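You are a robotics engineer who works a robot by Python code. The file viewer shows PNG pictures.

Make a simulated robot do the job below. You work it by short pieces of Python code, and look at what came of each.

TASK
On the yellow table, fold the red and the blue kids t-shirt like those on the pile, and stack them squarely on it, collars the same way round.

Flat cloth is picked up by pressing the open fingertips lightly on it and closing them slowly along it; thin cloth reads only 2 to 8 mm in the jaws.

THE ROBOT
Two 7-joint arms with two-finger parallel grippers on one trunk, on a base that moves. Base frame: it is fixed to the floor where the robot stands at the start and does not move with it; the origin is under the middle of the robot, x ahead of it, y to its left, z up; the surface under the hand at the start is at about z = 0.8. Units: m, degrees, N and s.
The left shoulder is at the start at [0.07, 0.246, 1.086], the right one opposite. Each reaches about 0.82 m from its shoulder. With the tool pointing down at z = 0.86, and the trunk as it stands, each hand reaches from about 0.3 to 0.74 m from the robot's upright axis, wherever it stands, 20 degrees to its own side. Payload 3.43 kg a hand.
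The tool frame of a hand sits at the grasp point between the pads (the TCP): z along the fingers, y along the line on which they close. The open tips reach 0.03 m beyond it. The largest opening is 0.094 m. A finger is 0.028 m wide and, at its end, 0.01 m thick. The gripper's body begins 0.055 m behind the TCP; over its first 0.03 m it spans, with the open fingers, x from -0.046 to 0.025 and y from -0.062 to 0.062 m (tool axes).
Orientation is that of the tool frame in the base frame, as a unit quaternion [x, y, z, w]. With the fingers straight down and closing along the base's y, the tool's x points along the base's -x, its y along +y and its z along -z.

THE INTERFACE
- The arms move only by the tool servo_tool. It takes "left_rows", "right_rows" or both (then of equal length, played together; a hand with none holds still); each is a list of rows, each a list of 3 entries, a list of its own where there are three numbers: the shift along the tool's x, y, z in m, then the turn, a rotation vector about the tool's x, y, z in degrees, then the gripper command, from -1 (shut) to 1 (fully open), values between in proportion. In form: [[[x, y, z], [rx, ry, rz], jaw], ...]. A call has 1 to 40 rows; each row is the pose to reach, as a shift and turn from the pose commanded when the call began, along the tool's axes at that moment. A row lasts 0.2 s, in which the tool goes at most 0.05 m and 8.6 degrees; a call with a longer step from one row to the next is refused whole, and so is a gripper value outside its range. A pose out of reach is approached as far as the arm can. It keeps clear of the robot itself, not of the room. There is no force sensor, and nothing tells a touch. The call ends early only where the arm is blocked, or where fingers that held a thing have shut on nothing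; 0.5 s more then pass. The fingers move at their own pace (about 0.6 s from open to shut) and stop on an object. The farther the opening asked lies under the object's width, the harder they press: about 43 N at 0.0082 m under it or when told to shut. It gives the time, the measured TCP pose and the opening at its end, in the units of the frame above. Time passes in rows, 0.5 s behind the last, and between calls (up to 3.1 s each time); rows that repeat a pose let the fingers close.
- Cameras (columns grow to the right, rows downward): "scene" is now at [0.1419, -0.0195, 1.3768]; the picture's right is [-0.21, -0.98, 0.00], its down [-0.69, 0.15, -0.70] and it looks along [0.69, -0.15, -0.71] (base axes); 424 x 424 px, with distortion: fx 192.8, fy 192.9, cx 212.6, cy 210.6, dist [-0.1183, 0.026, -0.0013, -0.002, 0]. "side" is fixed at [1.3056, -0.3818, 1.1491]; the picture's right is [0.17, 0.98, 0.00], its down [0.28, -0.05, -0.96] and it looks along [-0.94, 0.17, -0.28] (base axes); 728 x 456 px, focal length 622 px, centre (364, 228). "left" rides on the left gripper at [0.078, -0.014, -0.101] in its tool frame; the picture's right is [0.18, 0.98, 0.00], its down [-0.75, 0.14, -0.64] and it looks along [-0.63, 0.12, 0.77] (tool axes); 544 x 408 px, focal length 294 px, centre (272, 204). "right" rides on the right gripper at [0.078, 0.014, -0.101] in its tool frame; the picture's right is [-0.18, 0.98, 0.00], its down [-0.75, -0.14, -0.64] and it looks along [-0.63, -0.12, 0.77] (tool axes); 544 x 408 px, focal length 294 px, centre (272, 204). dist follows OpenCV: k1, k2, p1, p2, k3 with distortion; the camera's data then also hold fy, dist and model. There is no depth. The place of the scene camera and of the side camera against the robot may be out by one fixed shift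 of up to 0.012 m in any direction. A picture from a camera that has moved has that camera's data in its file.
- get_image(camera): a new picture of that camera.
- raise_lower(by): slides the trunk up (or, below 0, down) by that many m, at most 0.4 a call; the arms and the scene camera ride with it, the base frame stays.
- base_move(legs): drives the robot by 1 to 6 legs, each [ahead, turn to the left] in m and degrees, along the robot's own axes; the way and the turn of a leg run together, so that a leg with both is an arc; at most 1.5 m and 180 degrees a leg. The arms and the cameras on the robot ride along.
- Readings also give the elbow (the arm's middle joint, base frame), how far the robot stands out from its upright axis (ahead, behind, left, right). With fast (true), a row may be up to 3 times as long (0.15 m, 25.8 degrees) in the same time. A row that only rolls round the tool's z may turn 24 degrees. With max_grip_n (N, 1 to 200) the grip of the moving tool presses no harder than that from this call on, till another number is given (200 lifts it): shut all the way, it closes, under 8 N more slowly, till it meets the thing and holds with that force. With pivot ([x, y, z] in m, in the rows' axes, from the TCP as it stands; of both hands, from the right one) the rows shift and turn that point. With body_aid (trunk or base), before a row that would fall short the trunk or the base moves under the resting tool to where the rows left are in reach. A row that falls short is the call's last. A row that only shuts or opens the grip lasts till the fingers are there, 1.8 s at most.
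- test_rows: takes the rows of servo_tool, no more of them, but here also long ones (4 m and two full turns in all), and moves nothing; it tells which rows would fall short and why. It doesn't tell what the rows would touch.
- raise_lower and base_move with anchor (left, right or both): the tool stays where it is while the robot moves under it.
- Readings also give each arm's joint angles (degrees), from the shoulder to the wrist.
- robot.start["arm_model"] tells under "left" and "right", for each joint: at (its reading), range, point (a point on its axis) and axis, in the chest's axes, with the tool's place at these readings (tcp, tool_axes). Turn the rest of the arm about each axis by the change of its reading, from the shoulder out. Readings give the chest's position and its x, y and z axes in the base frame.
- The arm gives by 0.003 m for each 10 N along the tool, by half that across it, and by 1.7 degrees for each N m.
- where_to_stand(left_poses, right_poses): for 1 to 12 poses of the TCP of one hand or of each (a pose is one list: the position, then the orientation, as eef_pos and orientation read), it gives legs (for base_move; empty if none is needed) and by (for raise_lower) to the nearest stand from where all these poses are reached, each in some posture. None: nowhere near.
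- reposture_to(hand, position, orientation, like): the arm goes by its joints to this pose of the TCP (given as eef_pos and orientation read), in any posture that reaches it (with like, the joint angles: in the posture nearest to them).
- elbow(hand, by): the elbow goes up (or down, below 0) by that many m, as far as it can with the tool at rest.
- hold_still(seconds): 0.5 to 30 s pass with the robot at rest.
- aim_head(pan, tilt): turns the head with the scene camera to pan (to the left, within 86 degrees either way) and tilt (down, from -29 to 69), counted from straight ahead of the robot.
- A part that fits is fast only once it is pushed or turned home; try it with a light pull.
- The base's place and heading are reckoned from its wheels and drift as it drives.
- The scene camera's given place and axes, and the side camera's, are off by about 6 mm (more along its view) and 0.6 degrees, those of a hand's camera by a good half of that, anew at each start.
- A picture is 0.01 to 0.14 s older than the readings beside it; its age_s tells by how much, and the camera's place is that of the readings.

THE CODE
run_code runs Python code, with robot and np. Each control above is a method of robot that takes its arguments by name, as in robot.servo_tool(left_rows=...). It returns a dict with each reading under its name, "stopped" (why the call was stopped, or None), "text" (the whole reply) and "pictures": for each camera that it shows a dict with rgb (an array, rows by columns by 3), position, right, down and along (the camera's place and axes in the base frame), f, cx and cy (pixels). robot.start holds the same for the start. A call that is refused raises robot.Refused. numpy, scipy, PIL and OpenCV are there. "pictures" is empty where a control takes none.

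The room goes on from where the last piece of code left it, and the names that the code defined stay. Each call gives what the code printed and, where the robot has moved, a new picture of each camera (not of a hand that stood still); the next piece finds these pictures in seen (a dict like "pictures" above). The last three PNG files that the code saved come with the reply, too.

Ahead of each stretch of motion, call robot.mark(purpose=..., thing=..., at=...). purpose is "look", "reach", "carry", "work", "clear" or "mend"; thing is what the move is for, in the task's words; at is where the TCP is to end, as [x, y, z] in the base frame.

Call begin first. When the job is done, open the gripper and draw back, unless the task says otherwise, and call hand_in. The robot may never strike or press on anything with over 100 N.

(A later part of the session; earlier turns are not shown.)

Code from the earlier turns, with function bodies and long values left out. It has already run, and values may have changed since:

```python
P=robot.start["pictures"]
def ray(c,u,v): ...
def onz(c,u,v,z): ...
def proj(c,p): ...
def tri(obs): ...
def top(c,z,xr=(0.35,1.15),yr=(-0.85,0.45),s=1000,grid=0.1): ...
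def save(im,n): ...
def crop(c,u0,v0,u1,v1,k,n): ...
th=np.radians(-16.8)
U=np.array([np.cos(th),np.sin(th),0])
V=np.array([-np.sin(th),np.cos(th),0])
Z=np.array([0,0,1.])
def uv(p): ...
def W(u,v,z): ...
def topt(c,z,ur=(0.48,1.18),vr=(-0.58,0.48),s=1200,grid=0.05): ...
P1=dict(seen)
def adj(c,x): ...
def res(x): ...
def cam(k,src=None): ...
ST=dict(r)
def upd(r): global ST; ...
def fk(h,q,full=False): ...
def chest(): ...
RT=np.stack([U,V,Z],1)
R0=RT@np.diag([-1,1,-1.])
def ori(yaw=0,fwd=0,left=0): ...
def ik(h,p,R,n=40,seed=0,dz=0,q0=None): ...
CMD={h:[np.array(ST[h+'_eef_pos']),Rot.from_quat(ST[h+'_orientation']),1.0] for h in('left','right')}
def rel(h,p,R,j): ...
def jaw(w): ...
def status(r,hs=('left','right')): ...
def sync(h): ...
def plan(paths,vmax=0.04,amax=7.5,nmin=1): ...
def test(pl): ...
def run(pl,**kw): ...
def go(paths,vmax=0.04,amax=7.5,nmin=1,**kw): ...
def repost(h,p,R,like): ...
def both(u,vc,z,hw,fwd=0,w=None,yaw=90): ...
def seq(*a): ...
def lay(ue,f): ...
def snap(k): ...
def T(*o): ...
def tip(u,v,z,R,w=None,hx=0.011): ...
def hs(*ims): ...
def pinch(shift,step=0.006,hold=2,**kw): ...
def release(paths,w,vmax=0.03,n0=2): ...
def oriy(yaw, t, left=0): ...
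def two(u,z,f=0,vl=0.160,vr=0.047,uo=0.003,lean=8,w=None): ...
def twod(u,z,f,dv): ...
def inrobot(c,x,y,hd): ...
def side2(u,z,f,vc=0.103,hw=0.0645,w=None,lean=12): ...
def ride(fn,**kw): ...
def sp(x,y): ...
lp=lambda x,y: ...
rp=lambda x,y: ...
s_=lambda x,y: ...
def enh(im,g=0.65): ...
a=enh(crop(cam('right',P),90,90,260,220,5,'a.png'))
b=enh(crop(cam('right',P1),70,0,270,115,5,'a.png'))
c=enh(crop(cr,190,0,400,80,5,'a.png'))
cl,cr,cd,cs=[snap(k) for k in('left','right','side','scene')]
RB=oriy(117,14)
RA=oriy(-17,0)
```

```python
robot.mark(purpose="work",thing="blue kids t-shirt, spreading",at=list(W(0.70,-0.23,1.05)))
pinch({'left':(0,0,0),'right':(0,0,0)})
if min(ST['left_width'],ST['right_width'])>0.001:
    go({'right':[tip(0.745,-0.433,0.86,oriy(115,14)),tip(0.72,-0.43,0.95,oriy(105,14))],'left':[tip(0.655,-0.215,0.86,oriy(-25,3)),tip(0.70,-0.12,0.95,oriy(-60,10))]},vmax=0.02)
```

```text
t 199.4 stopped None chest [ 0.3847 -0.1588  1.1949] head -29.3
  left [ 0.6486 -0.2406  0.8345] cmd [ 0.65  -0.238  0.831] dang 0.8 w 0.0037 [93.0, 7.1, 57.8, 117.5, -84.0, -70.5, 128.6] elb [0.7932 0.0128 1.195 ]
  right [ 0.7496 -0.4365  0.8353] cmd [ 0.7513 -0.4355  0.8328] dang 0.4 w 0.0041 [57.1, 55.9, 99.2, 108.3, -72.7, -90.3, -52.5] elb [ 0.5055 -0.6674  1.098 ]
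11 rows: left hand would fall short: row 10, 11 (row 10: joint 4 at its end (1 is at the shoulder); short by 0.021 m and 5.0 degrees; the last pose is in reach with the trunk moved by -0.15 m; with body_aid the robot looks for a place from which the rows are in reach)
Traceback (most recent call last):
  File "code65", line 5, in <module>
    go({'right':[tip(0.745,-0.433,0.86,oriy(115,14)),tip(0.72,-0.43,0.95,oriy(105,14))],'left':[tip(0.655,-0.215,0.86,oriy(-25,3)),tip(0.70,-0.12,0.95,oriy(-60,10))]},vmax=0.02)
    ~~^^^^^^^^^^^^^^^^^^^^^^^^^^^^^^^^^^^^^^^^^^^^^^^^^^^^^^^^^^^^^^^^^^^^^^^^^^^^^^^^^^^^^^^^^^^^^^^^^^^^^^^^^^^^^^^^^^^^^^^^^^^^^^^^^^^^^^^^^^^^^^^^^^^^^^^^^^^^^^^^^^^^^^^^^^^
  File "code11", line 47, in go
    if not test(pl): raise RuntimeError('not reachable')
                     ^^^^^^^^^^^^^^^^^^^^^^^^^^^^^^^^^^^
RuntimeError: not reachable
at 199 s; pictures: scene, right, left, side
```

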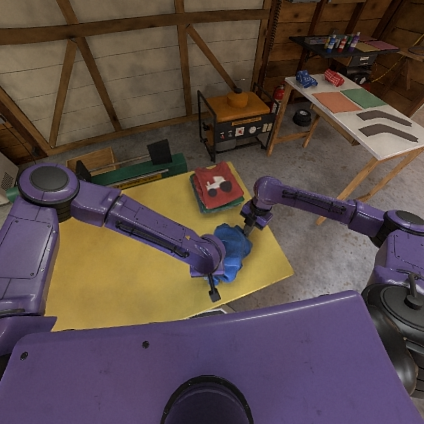

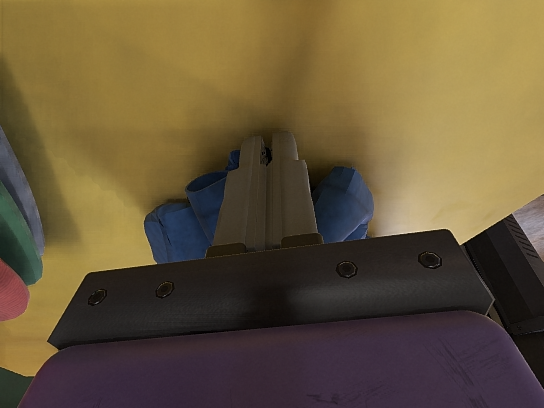

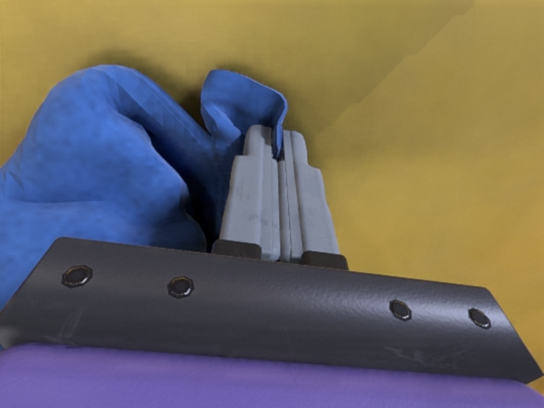

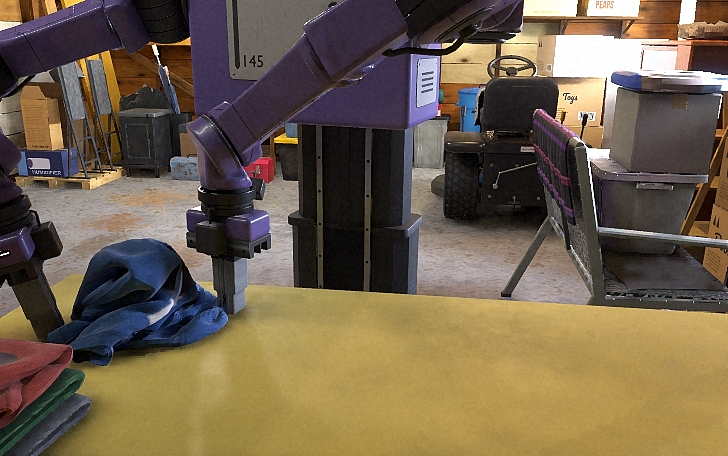

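```python
go({'right':[tip(0.745,-0.433,0.86,oriy(115,14)),tip(0.74,-0.43,0.93,oriy(105,14)),tip(0.745,-0.41,1.0,oriy(90,16))],'left':[tip(0.67,-0.215,0.86,oriy(-25,0)),tip(0.75,-0.14,0.93,oriy(-55,5)),tip(0.81,-0.07,1.0,oriy(-85,12))]},vmax=0.022)
```

```text
15 rows: every row is in reach
t 203.1 stopped None chest [ 0.3853 -0.1591  1.195 ] head -29.3
  left [ 0.8085 -0.0647  1.0324] cmd [ 0.8095 -0.0638  1.0316] dang 0.6 w 0.0037 [112.3, 68.3, 71.2, 131.8, -54.5, -88.0, 15.4] elb [0.6885 0.2904 1.237 ]
  right [ 0.7448 -0.4179  1.0336] cmd [ 0.745  -0.4183  1.0319] dang 0.6 w 0.0037 [80.2, 63.5, 104.5, 123.3, -47.3, -103.9, -10.3] elb [ 0.4951 -0.6883  1.176 ]
at 204 s; pictures: scene, right, left, side
```

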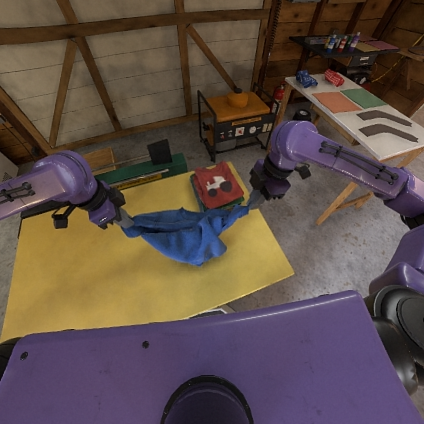

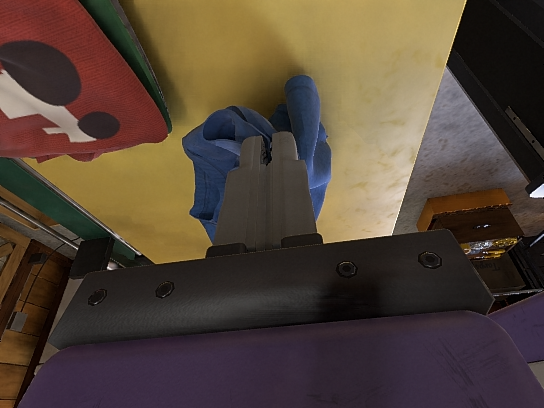

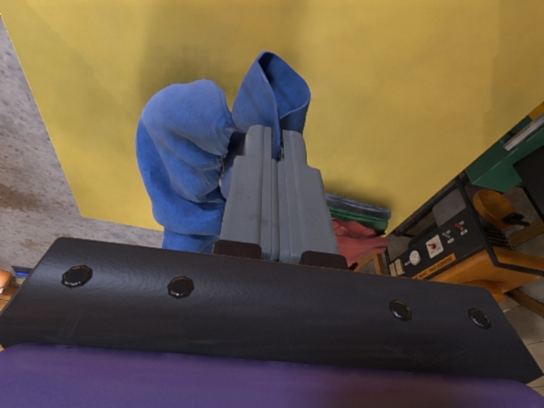

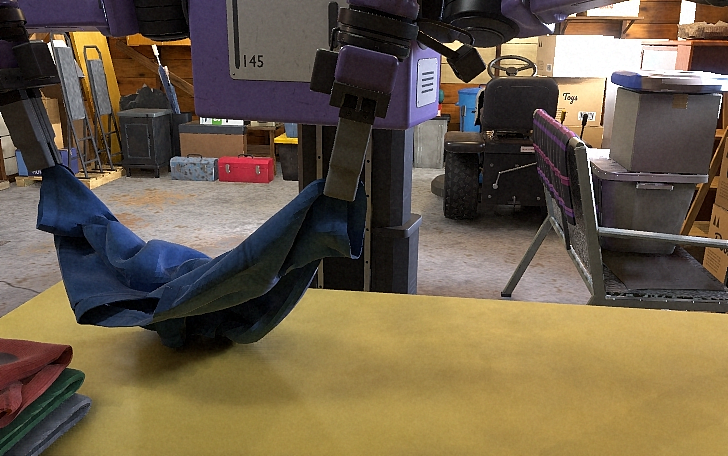

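```python
def frame(deg):
    global U,V,RT,R0,th
    th=np.radians(deg); U=np.array([np.cos(th),np.sin(th),0]); V=np.array([-np.sin(th),np.cos(th),0]); RT=np.stack([U,V,Z],1); R0=RT@np.diag([-1,1,-1.])
go({'right':[tip(0.75,-0.41,1.10,ori(82,12,20)),tip(0.77,-0.42,1.22,ori(80,28,22))],'left':[tip(0.83,-0.02,1.10,ori(-95,12,-18)),tip(0.86,0.02,1.22,ori(-100,28,-22))]},vmax=0.025)
cl,cr,cd,cs=[snap(k) for k in('left','right','side','scene')]
save(enh(crop(cs,40,90,340,300,4,'a.png')),'a.png')
```

```text
10 rows: every row is in reach
t 206.8 stopped None chest [ 0.3852 -0.1588  1.1952] head -29.3
  left [0.8461 0.0315 1.2475] cmd [0.8469 0.0312 1.2472] dang 0.3 w 0.0037 [134.4, 86.8, 86.2, 127.4, -39.3, -104.2, -14.4] elb [0.6038 0.339  1.226 ]
  right [ 0.7575 -0.429   1.2513] cmd [ 0.7569 -0.4312  1.249 ] dang 0.6 w 0.0037 [98.7, 67.7, 120.3, 121.5, -36.9, -103.6, -5.1] elb [ 0.4689 -0.695   1.23  ]
at 208 s; pictures: scene, right, left, side, a.png
```

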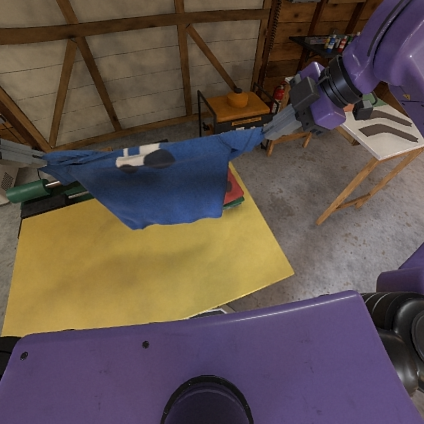

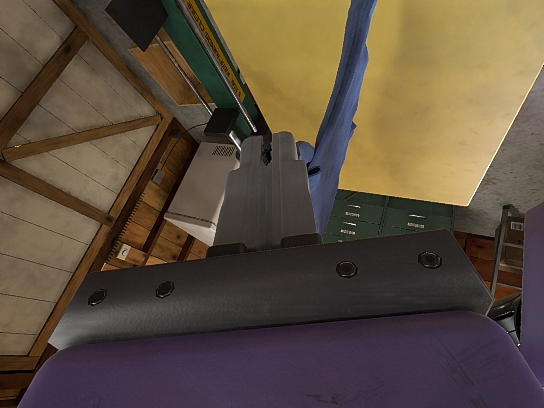

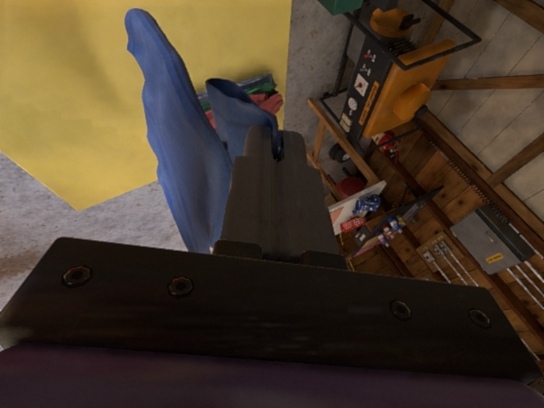

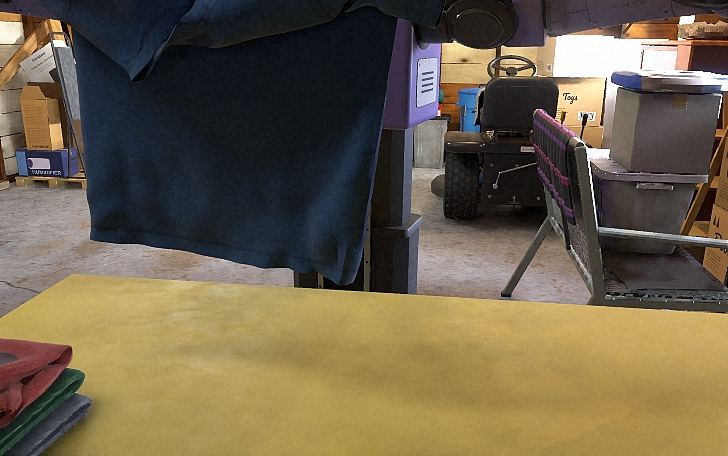

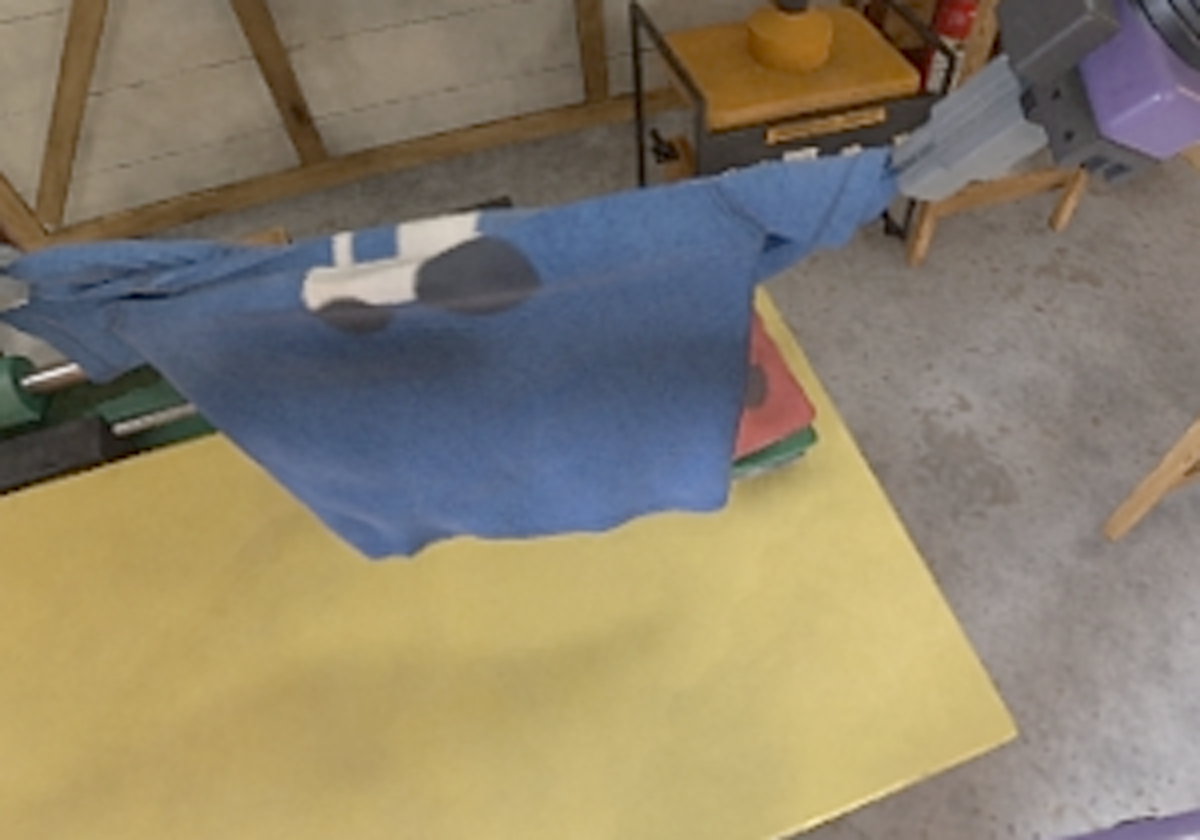

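```python
ride(robot.base_move,legs=[[0,27.5]])
F2=ST['robot x, y, heading'][2]; frame(F2)
print('robot in new frame',uv(ST['chest position']),uv(CMD['left'][0]),uv(CMD['right'][0]))
VC=float(uv(ST['chest position'])[1])
def sl(u,z,f,hw=0.232,lean=22,w=None,yaw=90):
    return {'left':tip(u,VC+hw,z,ori(-yaw,f,-lean),w),'right':tip(u,VC-hw,z,ori(yaw,f,lean),w)}
LAY=[sl(0.93,1.19,45,0.228),sl(1.01,1.145,55,0.23),sl(0.95,1.11,50),sl(0.85,1.02,42),sl(0.745,0.91,30),sl(0.675,0.815,20)]
test(plan(seq(*LAY)))
```

```text
t 210.6 stopped None chest [ 0.3849 -0.1581  1.1952] head -2.6
  left [0.7111 0.2192 1.2469] cmd [0.712  0.2193 1.2466] dang 0.3 w 0.0037 [134.4, 86.7, 86.1, 127.5, -39.5, -104.3, -13.7] elb [0.3561 0.3843 1.226 ]
  right [ 0.839  -0.2321  1.2514] cmd [ 0.8395 -0.2344  1.2491] dang 0.6 w 0.0037 [98.8, 67.8, 120.2, 121.6, -36.9, -103.6, -5.0] elb [ 0.7013 -0.5999  1.23  ]
robot in new frame [ 0.3344 -0.2477  1.1952] [0.744  0.038  1.2466] [ 0.7564 -0.4332  1.2491]
19 rows: every row is in reach
at 211 s; pictures: scene, right, left, side
```

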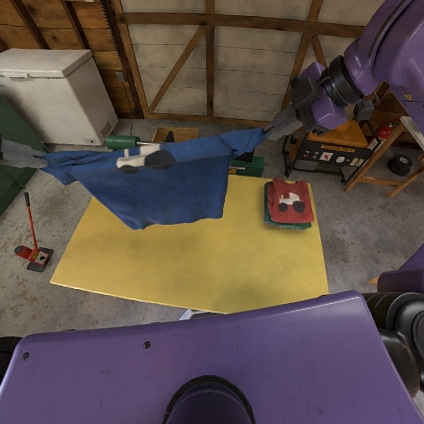

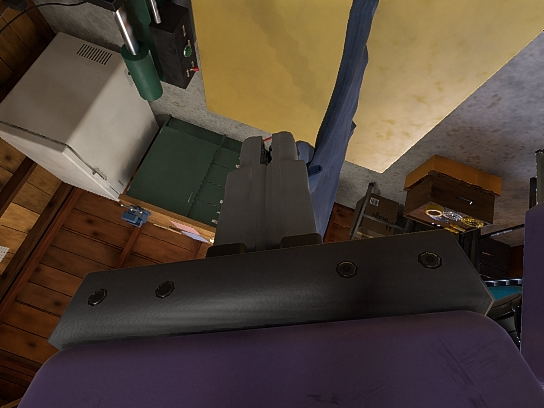

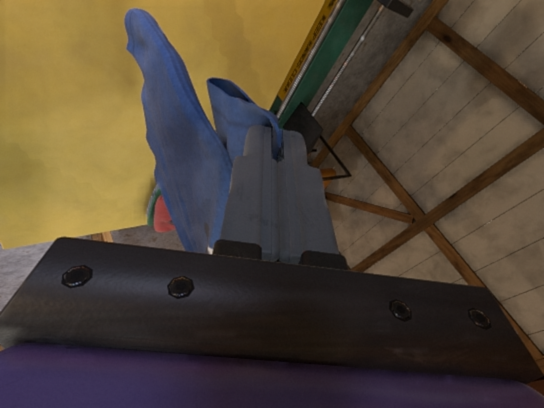

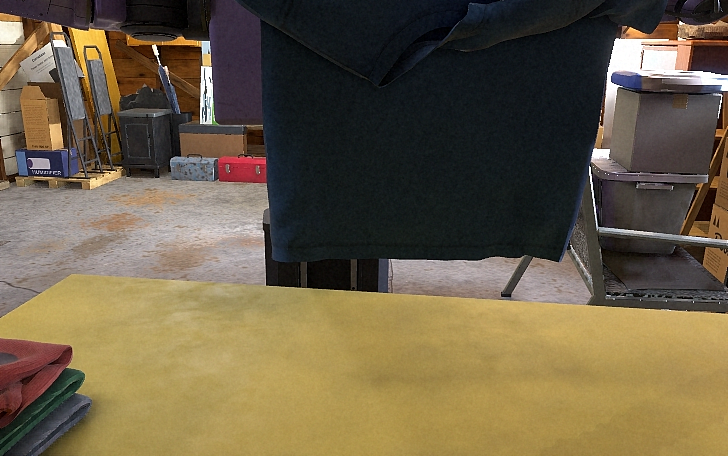

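```python
cl,cr,cd,cs=[snap(k) for k in('left','right','side','scene')]
print('hemR',T((cd,274,259),(cs,222,217)),'hemL',T((cd,561,261),(cs,133,229)), T((cl,133,10),(cs,133,229)))
save(enh(crop(cd,220,0,680,150,3,'a.png'),0.5),'a.png')
save(topt(cs,0.80,(0.42,1.25),(-0.8,0.35),1100),'b.png')
```

```text
hemR (array([ 0.75  , -0.3343,  0.9439]), [0.0034, 0.0034]) hemL (array([ 0.7537, -0.0496,  0.9319]), [0.0064, 0.0064]) (array([ 0.7575, -0.0509,  0.9184]), [0.0005, 0.0005])
at 212 s; pictures: a.png, b.png
```

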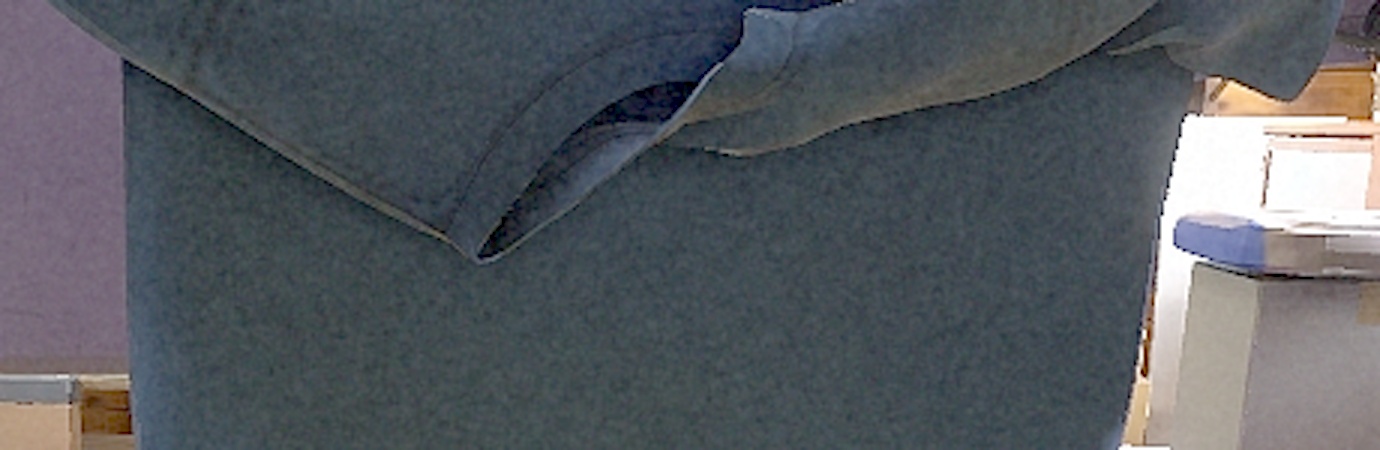

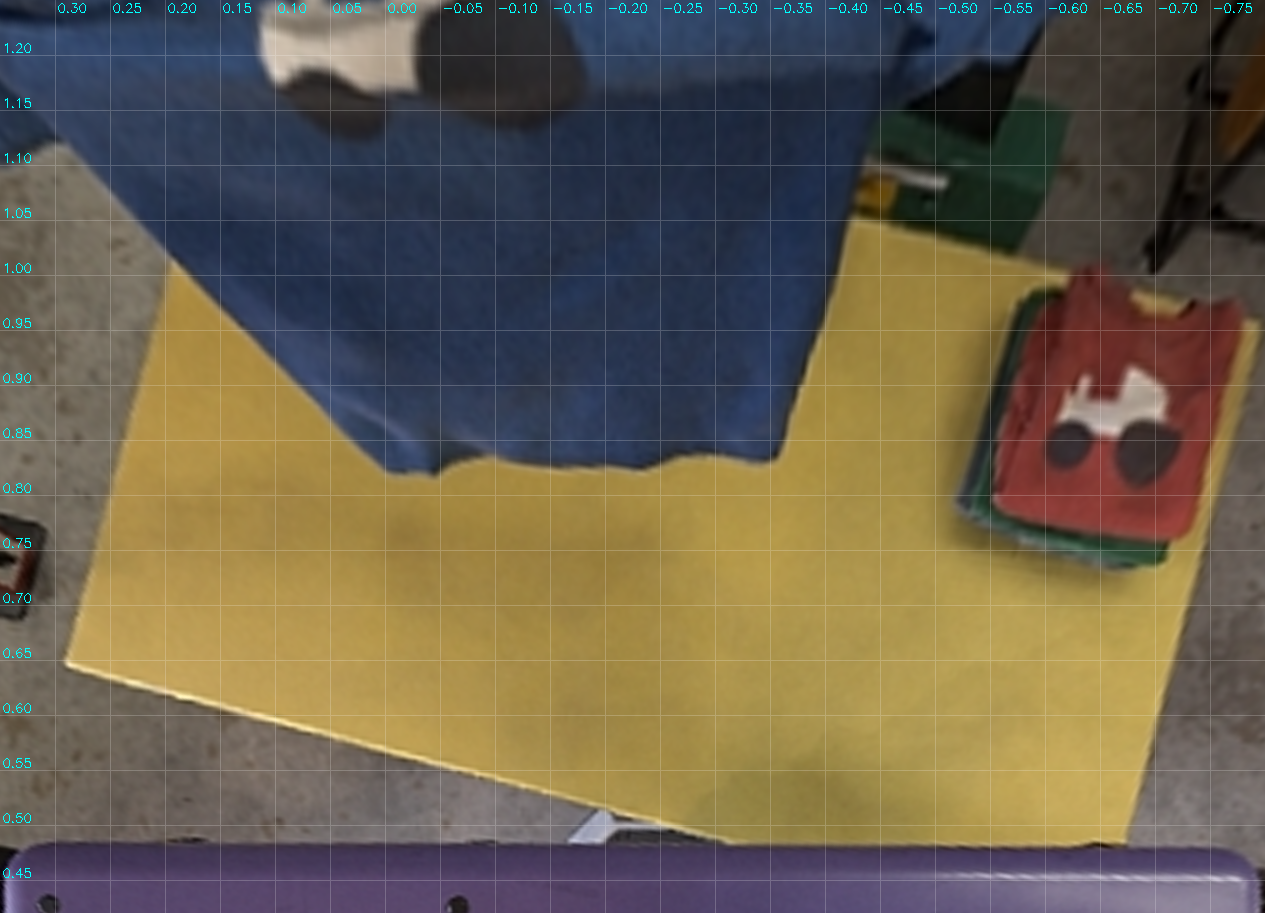

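```python
robot.mark(purpose="work",thing="blue kids t-shirt, lay face down",at=list(W(0.70,VC,0.845)))
hw=0.2245
go(seq(sl(0.92,1.175,45,hw),sl(1.02,1.12,55,hw)),vmax=0.03)
go(seq(sl(1.018,1.088,55,hw),sl(0.96,1.062,50,hw),sl(0.86,0.978,42,hw),sl(0.77,0.888,32,hw),sl(0.70,0.818,22,hw)),vmax=0.022)
cl,cr,cd,cs=[snap(k) for k in('left','right','side','scene')]
save(enh(topt(cs,0.807,(0.48,1.15),(-0.62,0.12),1500)),'a.png'); save(enh(crop(cd,130,270,650,456,2.6,'b.png')),'b.png')
```

```text
10 rows: every row is in reach
t 215.6 stopped None chest [ 0.3349 -0.2483  1.1947] head -2.6
  left [ 0.9976 -0.0145  1.1376] cmd [ 0.9972 -0.012   1.1383] dang 0.2 w 0.0033 [107.2, 60.4, 75.7, 98.4, -88.4, -38.5, -45.4] elb [0.5679 0.235  1.237 ]
  right [ 0.9973 -0.4842  1.1386] cmd [ 0.9972 -0.4834  1.1383] dang 0.9 w 0.0033 [74.2, 57.8, 117.4, 98.1, -94.6, -57.1, -45.3] elb [ 0.5765 -0.7256  1.16  ]
20 rows: every row is in reach
t 221.8 stopped None chest [ 0.3343 -0.2483  1.1969] head -2.6
  left [ 0.6876 -0.0143  0.8489] cmd [ 0.6896 -0.012   0.8476] dang 0.3 w 0.0033 [88.0, 87.8, 51.2, 136.1, -120.2, -38.1, -22.6] elb [0.4395 0.2862 1.177 ]
  right [ 0.6866 -0.4846  0.8505] cmd [ 0.6896 -0.4834  0.8476] dang 0.7 w 0.0033 [47.5, 88.2, 92.7, 136.4, -118.9, -40.8, -23.0] elb [ 0.433  -0.7832  1.172 ]
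at 222 s; pictures: scene, right, left, side, a.png, b.png
```

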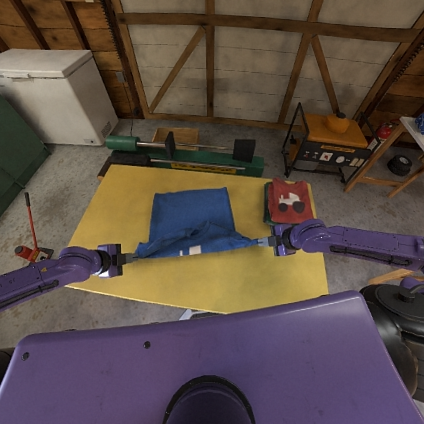

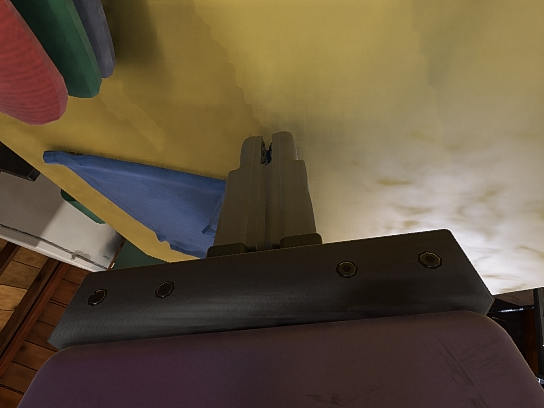

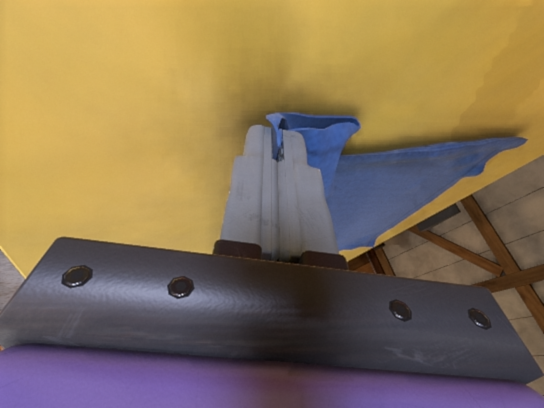

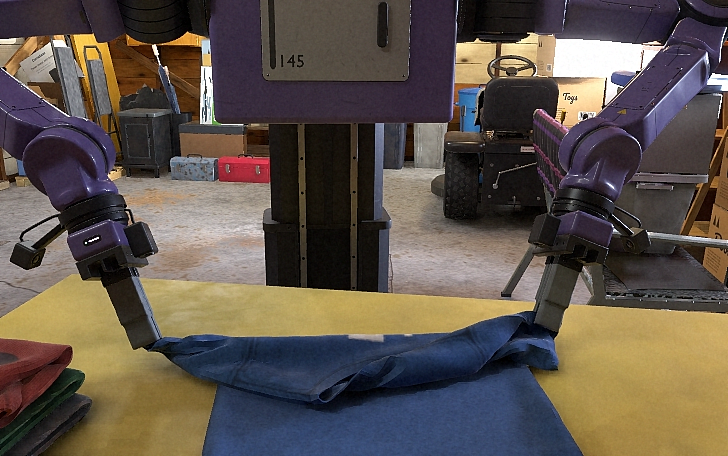

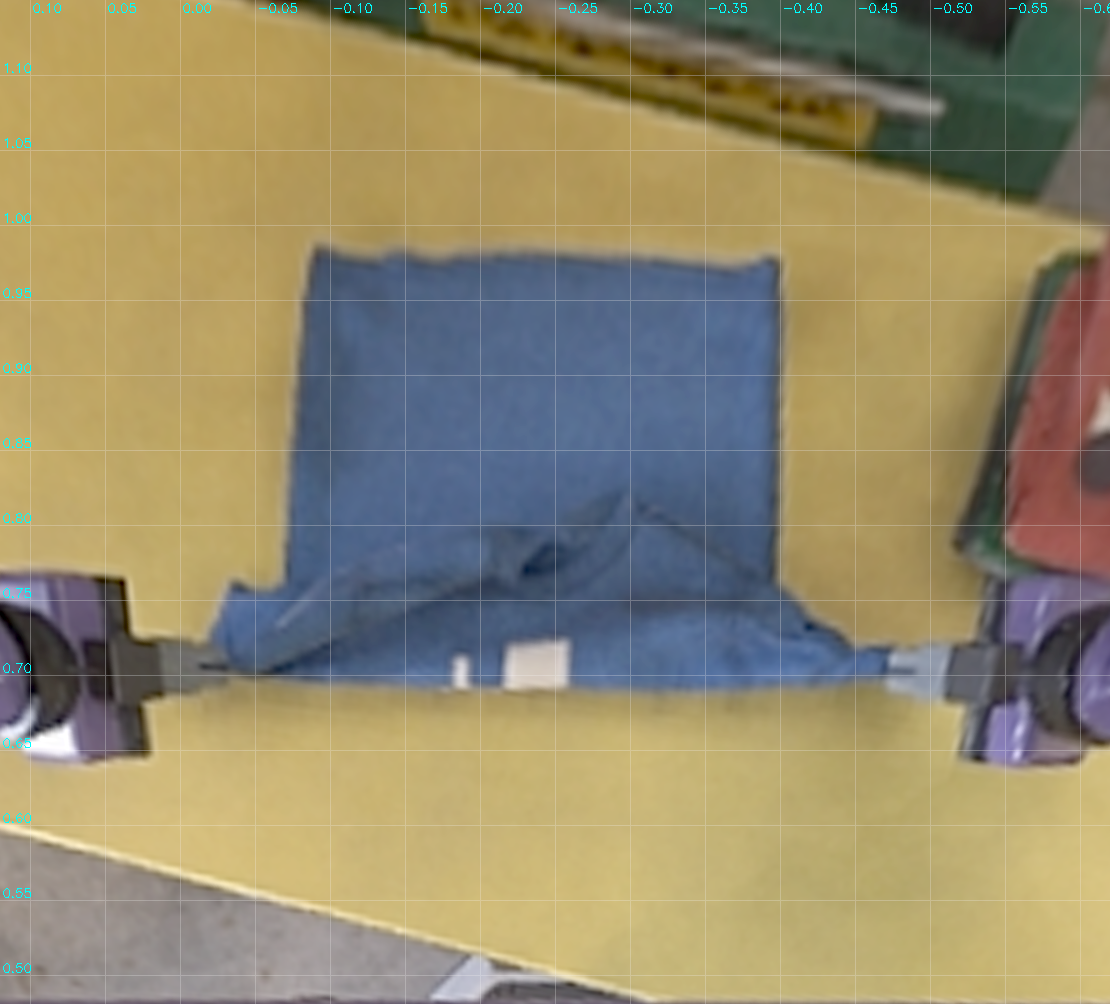

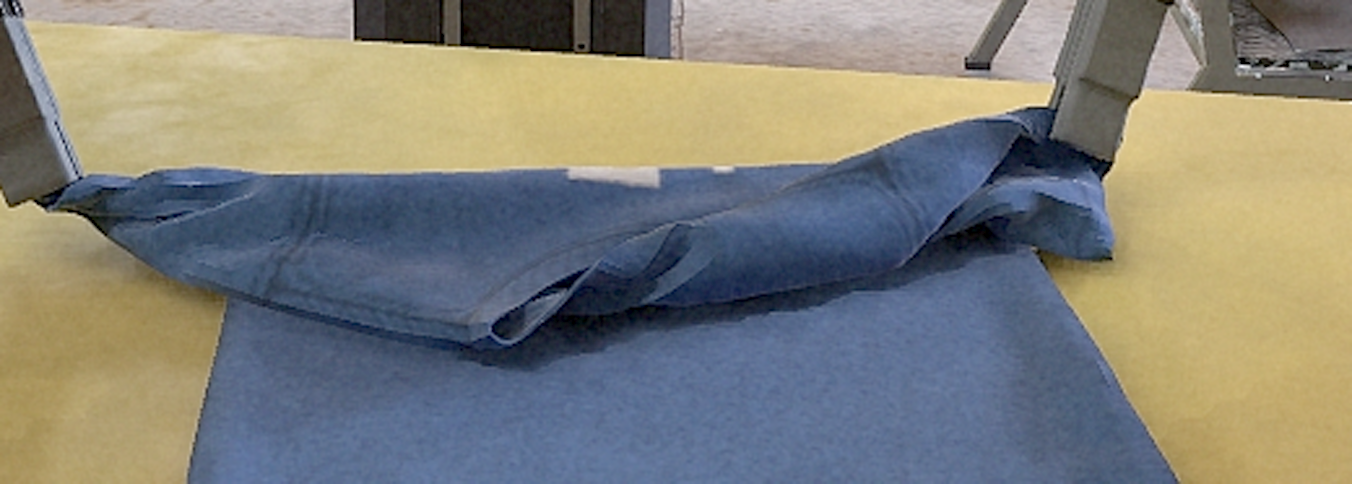

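```python
robot.mark(purpose="reach",thing="blue kids t-shirt, shoulders",at=list(W(0.80,VC,0.91)))
release(seq(sl(0.696,0.85,20,0.236),sl(0.76,0.90,8,0.17,15),sl(0.80,0.895,0,0.115,10,0.04)),0.03,vmax=0.035)
cl,cr,cd,cs=[snap(k) for k in('left','right','side','scene')]
save(hs(enh(topt(cl,0.815,(0.60,0.92),(-0.30,0.04),1900,0.02)),enh(topt(cr,0.815,(0.60,0.92),(-0.52,-0.18),1900,0.02))),'a.png'); save(enh(crop(cd,130,270,650,456,2.6,'b.png')),'b.png')
```

```text
9 rows: every row is in reach
t 225.2 stopped None chest [ 0.3347 -0.2482  1.196 ] head -2.6
  left [ 0.7988 -0.1297  0.9261] cmd [ 0.8    -0.1275  0.9265] dang 0.2 w 0.0403 [97.2, 43.7, 68.3, 108.6, -64.2, -75.1, -6.8] elb [0.6336 0.1769 1.214 ]
  right [ 0.7995 -0.3692  0.9267] cmd [ 0.8    -0.3679  0.9265] dang 0.7 w 0.0403 [66.8, 45.0, 103.1, 108.2, -70.7, -100.3, 2.1] elb [ 0.6125 -0.6799  1.113 ]
at 225 s; pictures: scene, right, left, side, a.png, b.png
```

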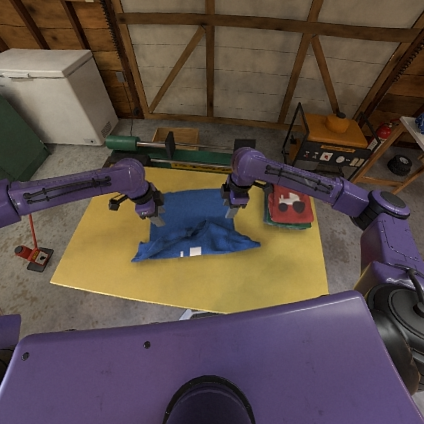

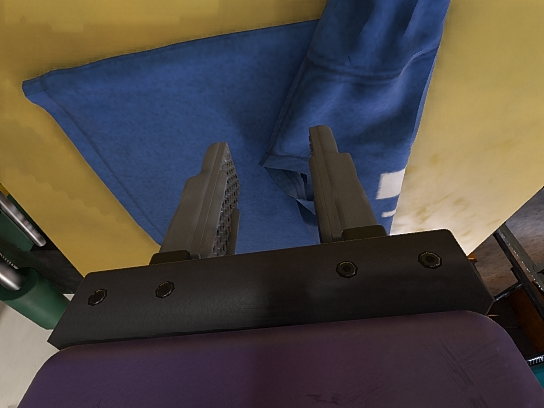

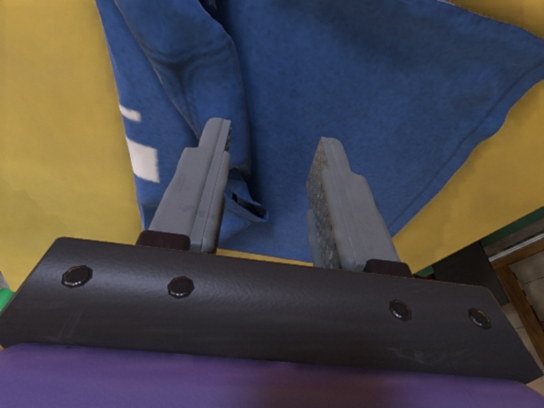

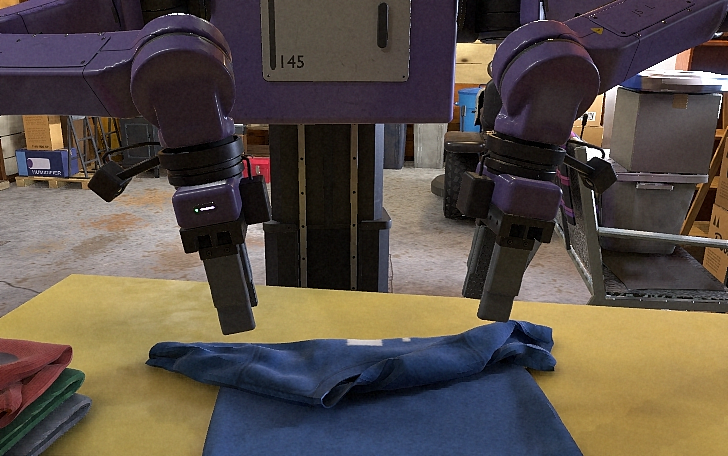

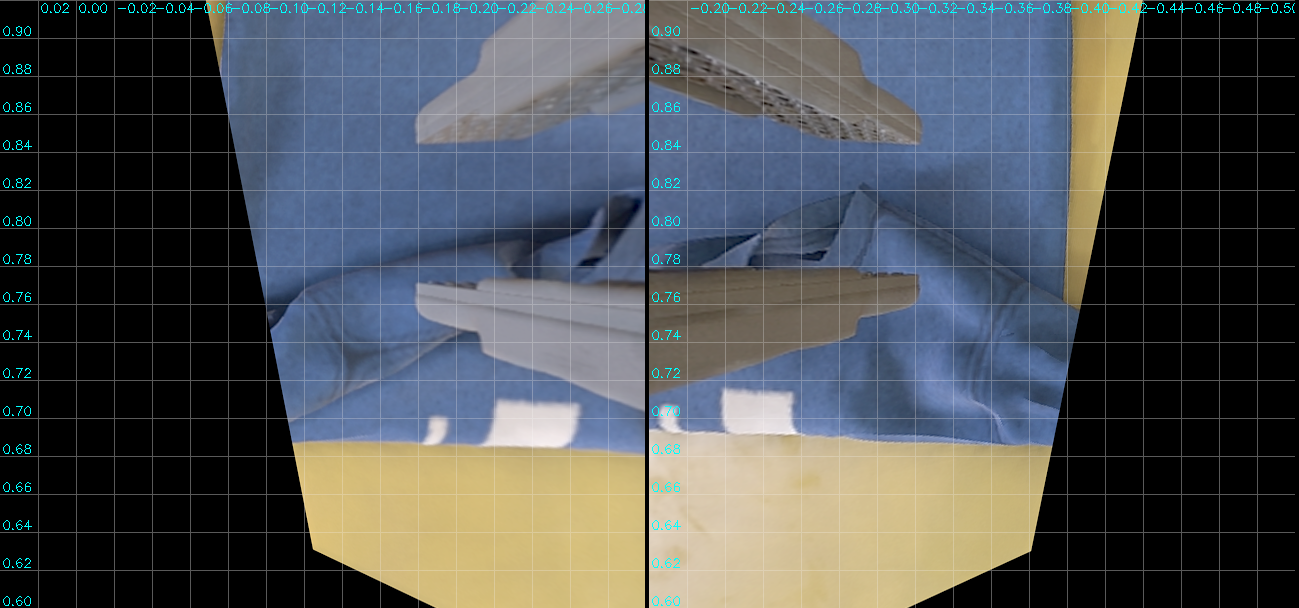

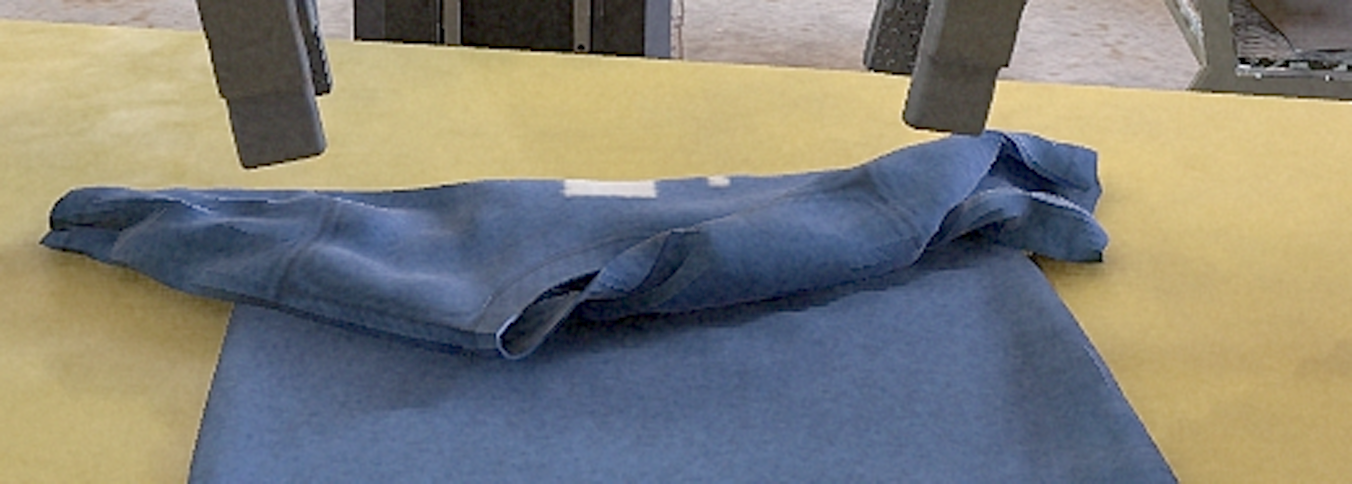

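```python
robot.mark(purpose="work",thing="blue kids t-shirt, shoulders",at=list(W(0.565,VC,0.838)))
def br(u,z,f,vl,vr,w=0.004,ul=0): return {'left':tip(u+ul,vl,z,ori(-90,f,-6),w),'right':tip(u,vr,z,ori(90,f,6),w)}
go(seq(br(0.835,0.85,-8,-0.155,-0.325,0.012,-0.015),br(0.84,0.8075,-10,-0.162,-0.318,0.012,-0.02),br(0.76,0.8075,-10,-0.162,-0.316,0.012,-0.01),br(0.66,0.8075,-10,-0.160,-0.314,0.012),br(0.565,0.8075,-10,-0.156,-0.312,0.012),br(0.565,0.85,-14,-0.15,-0.33,0.012),br(0.64,0.90,-10,-0.08,-0.40,0.03)),vmax=[0.035,0.02,0.02,0.02,0.02,0.03,0.04])
cl,cr,cd,cs=[snap(k) for k in('left','right','side','scene')]
save(enh(topt(cs,0.807,(0.48,1.15),(-0.62,0.12),1500)),'a.png'); save(enh(crop(cd,130,270,650,456,2.6,'b.png')),'b.png')
```

```text
25 rows: every row is in reach
t 231.6 stopped None chest [ 0.3345 -0.2482  1.1953] head -2.6
  left [ 0.6438 -0.0787  0.9309] cmd [ 0.6452 -0.0769  0.9305] dang 0.4 w 0.0296 [105.8, 61.5, 57.8, 136.7, -62.6, -81.7, 4.3] elb [0.5637 0.2398 1.224 ]
  right [ 0.6434 -0.4023  0.9333] cmd [ 0.6452 -0.4031  0.9305] dang 0.8 w 0.0303 [68.6, 61.3, 95.9, 135.7, -62.6, -103.3, 16.8] elb [ 0.5579 -0.7344  1.138 ]
at 232 s; pictures: scene, right, left, side, a.png, b.png
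```

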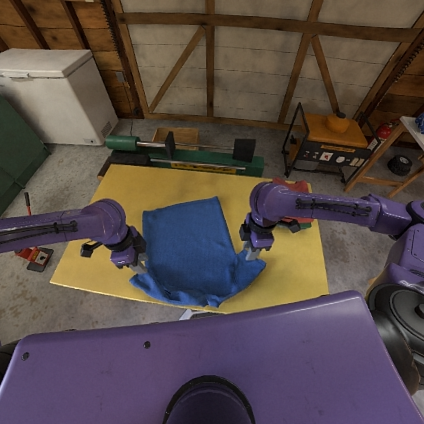

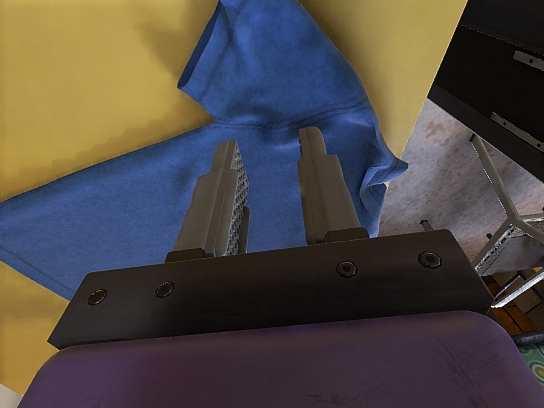

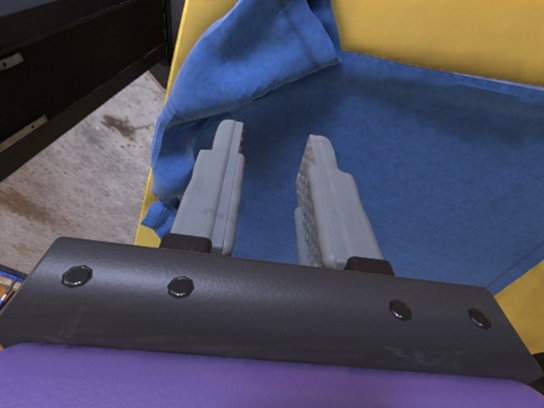

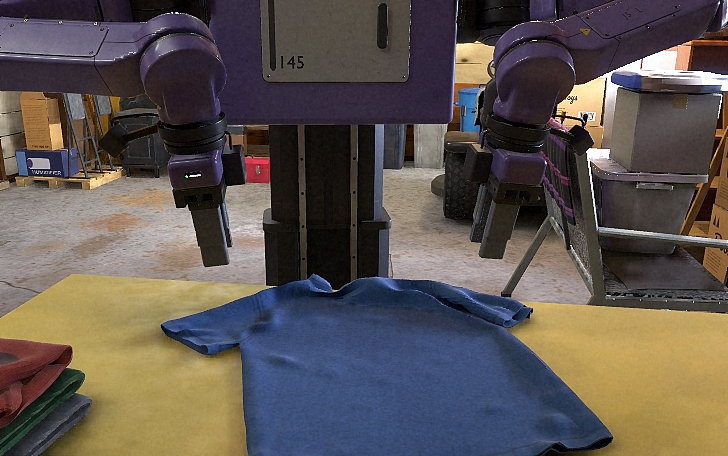

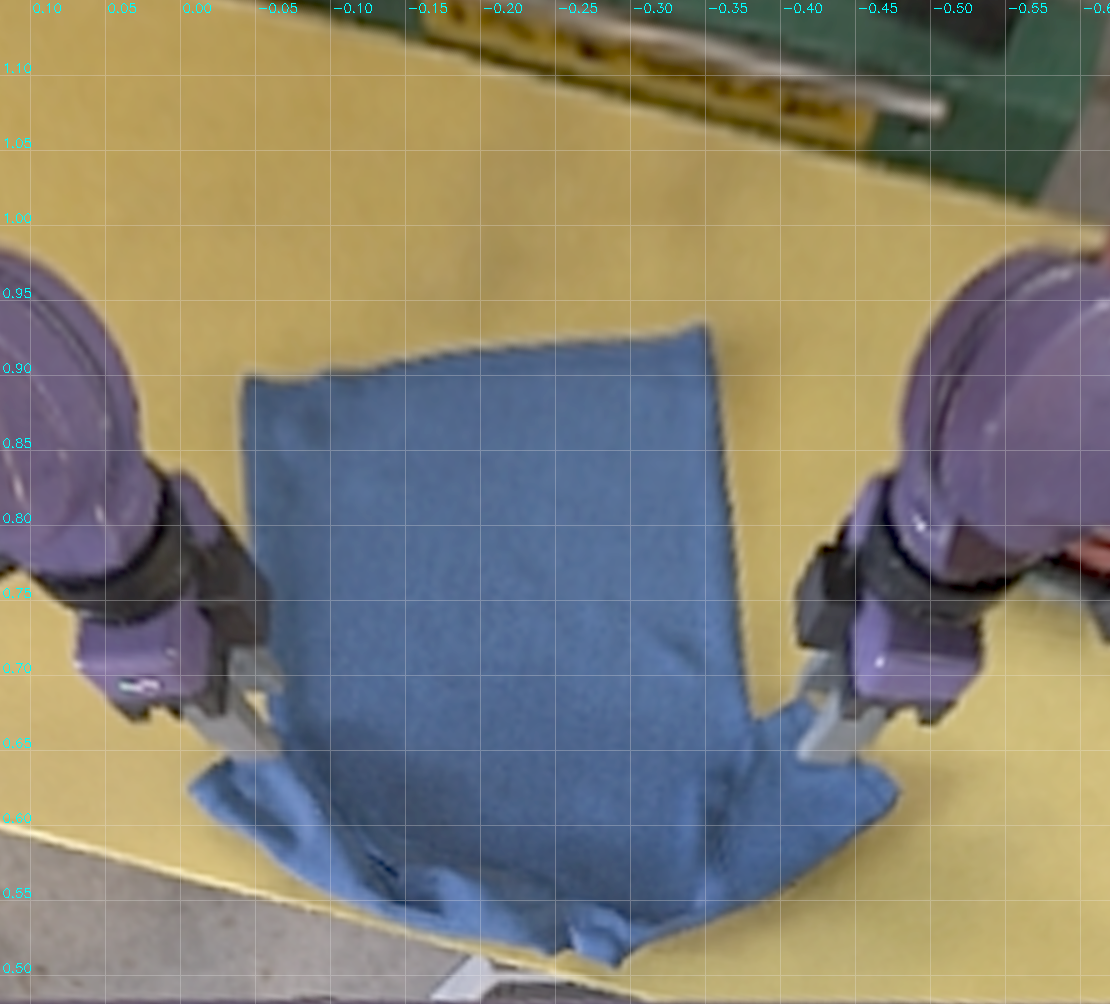

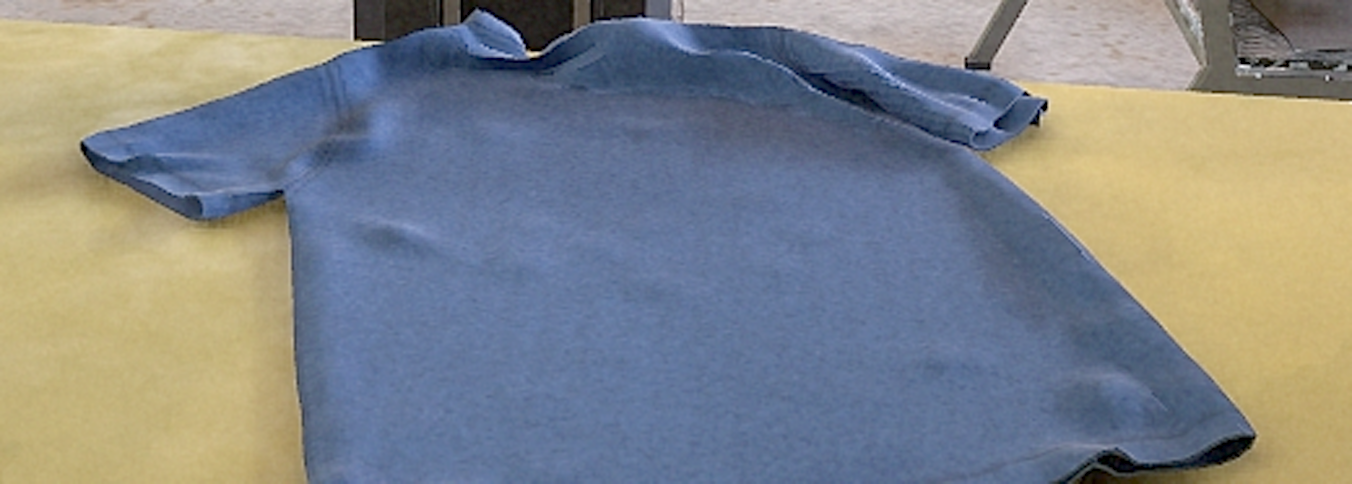

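```python
save(enh(crop(cl,100,0,380,260,4,'a.png'),0.6),'a.png'); save(enh(crop(cd,290,260,550,345,5,'b.png'),0.55),'b.png'); save(enh(crop(cs,120,255,240,320,11,'c.png'),0.6),'c.png')
```

```text
at 232 s; pictures: a.png, b.png, c.png
```

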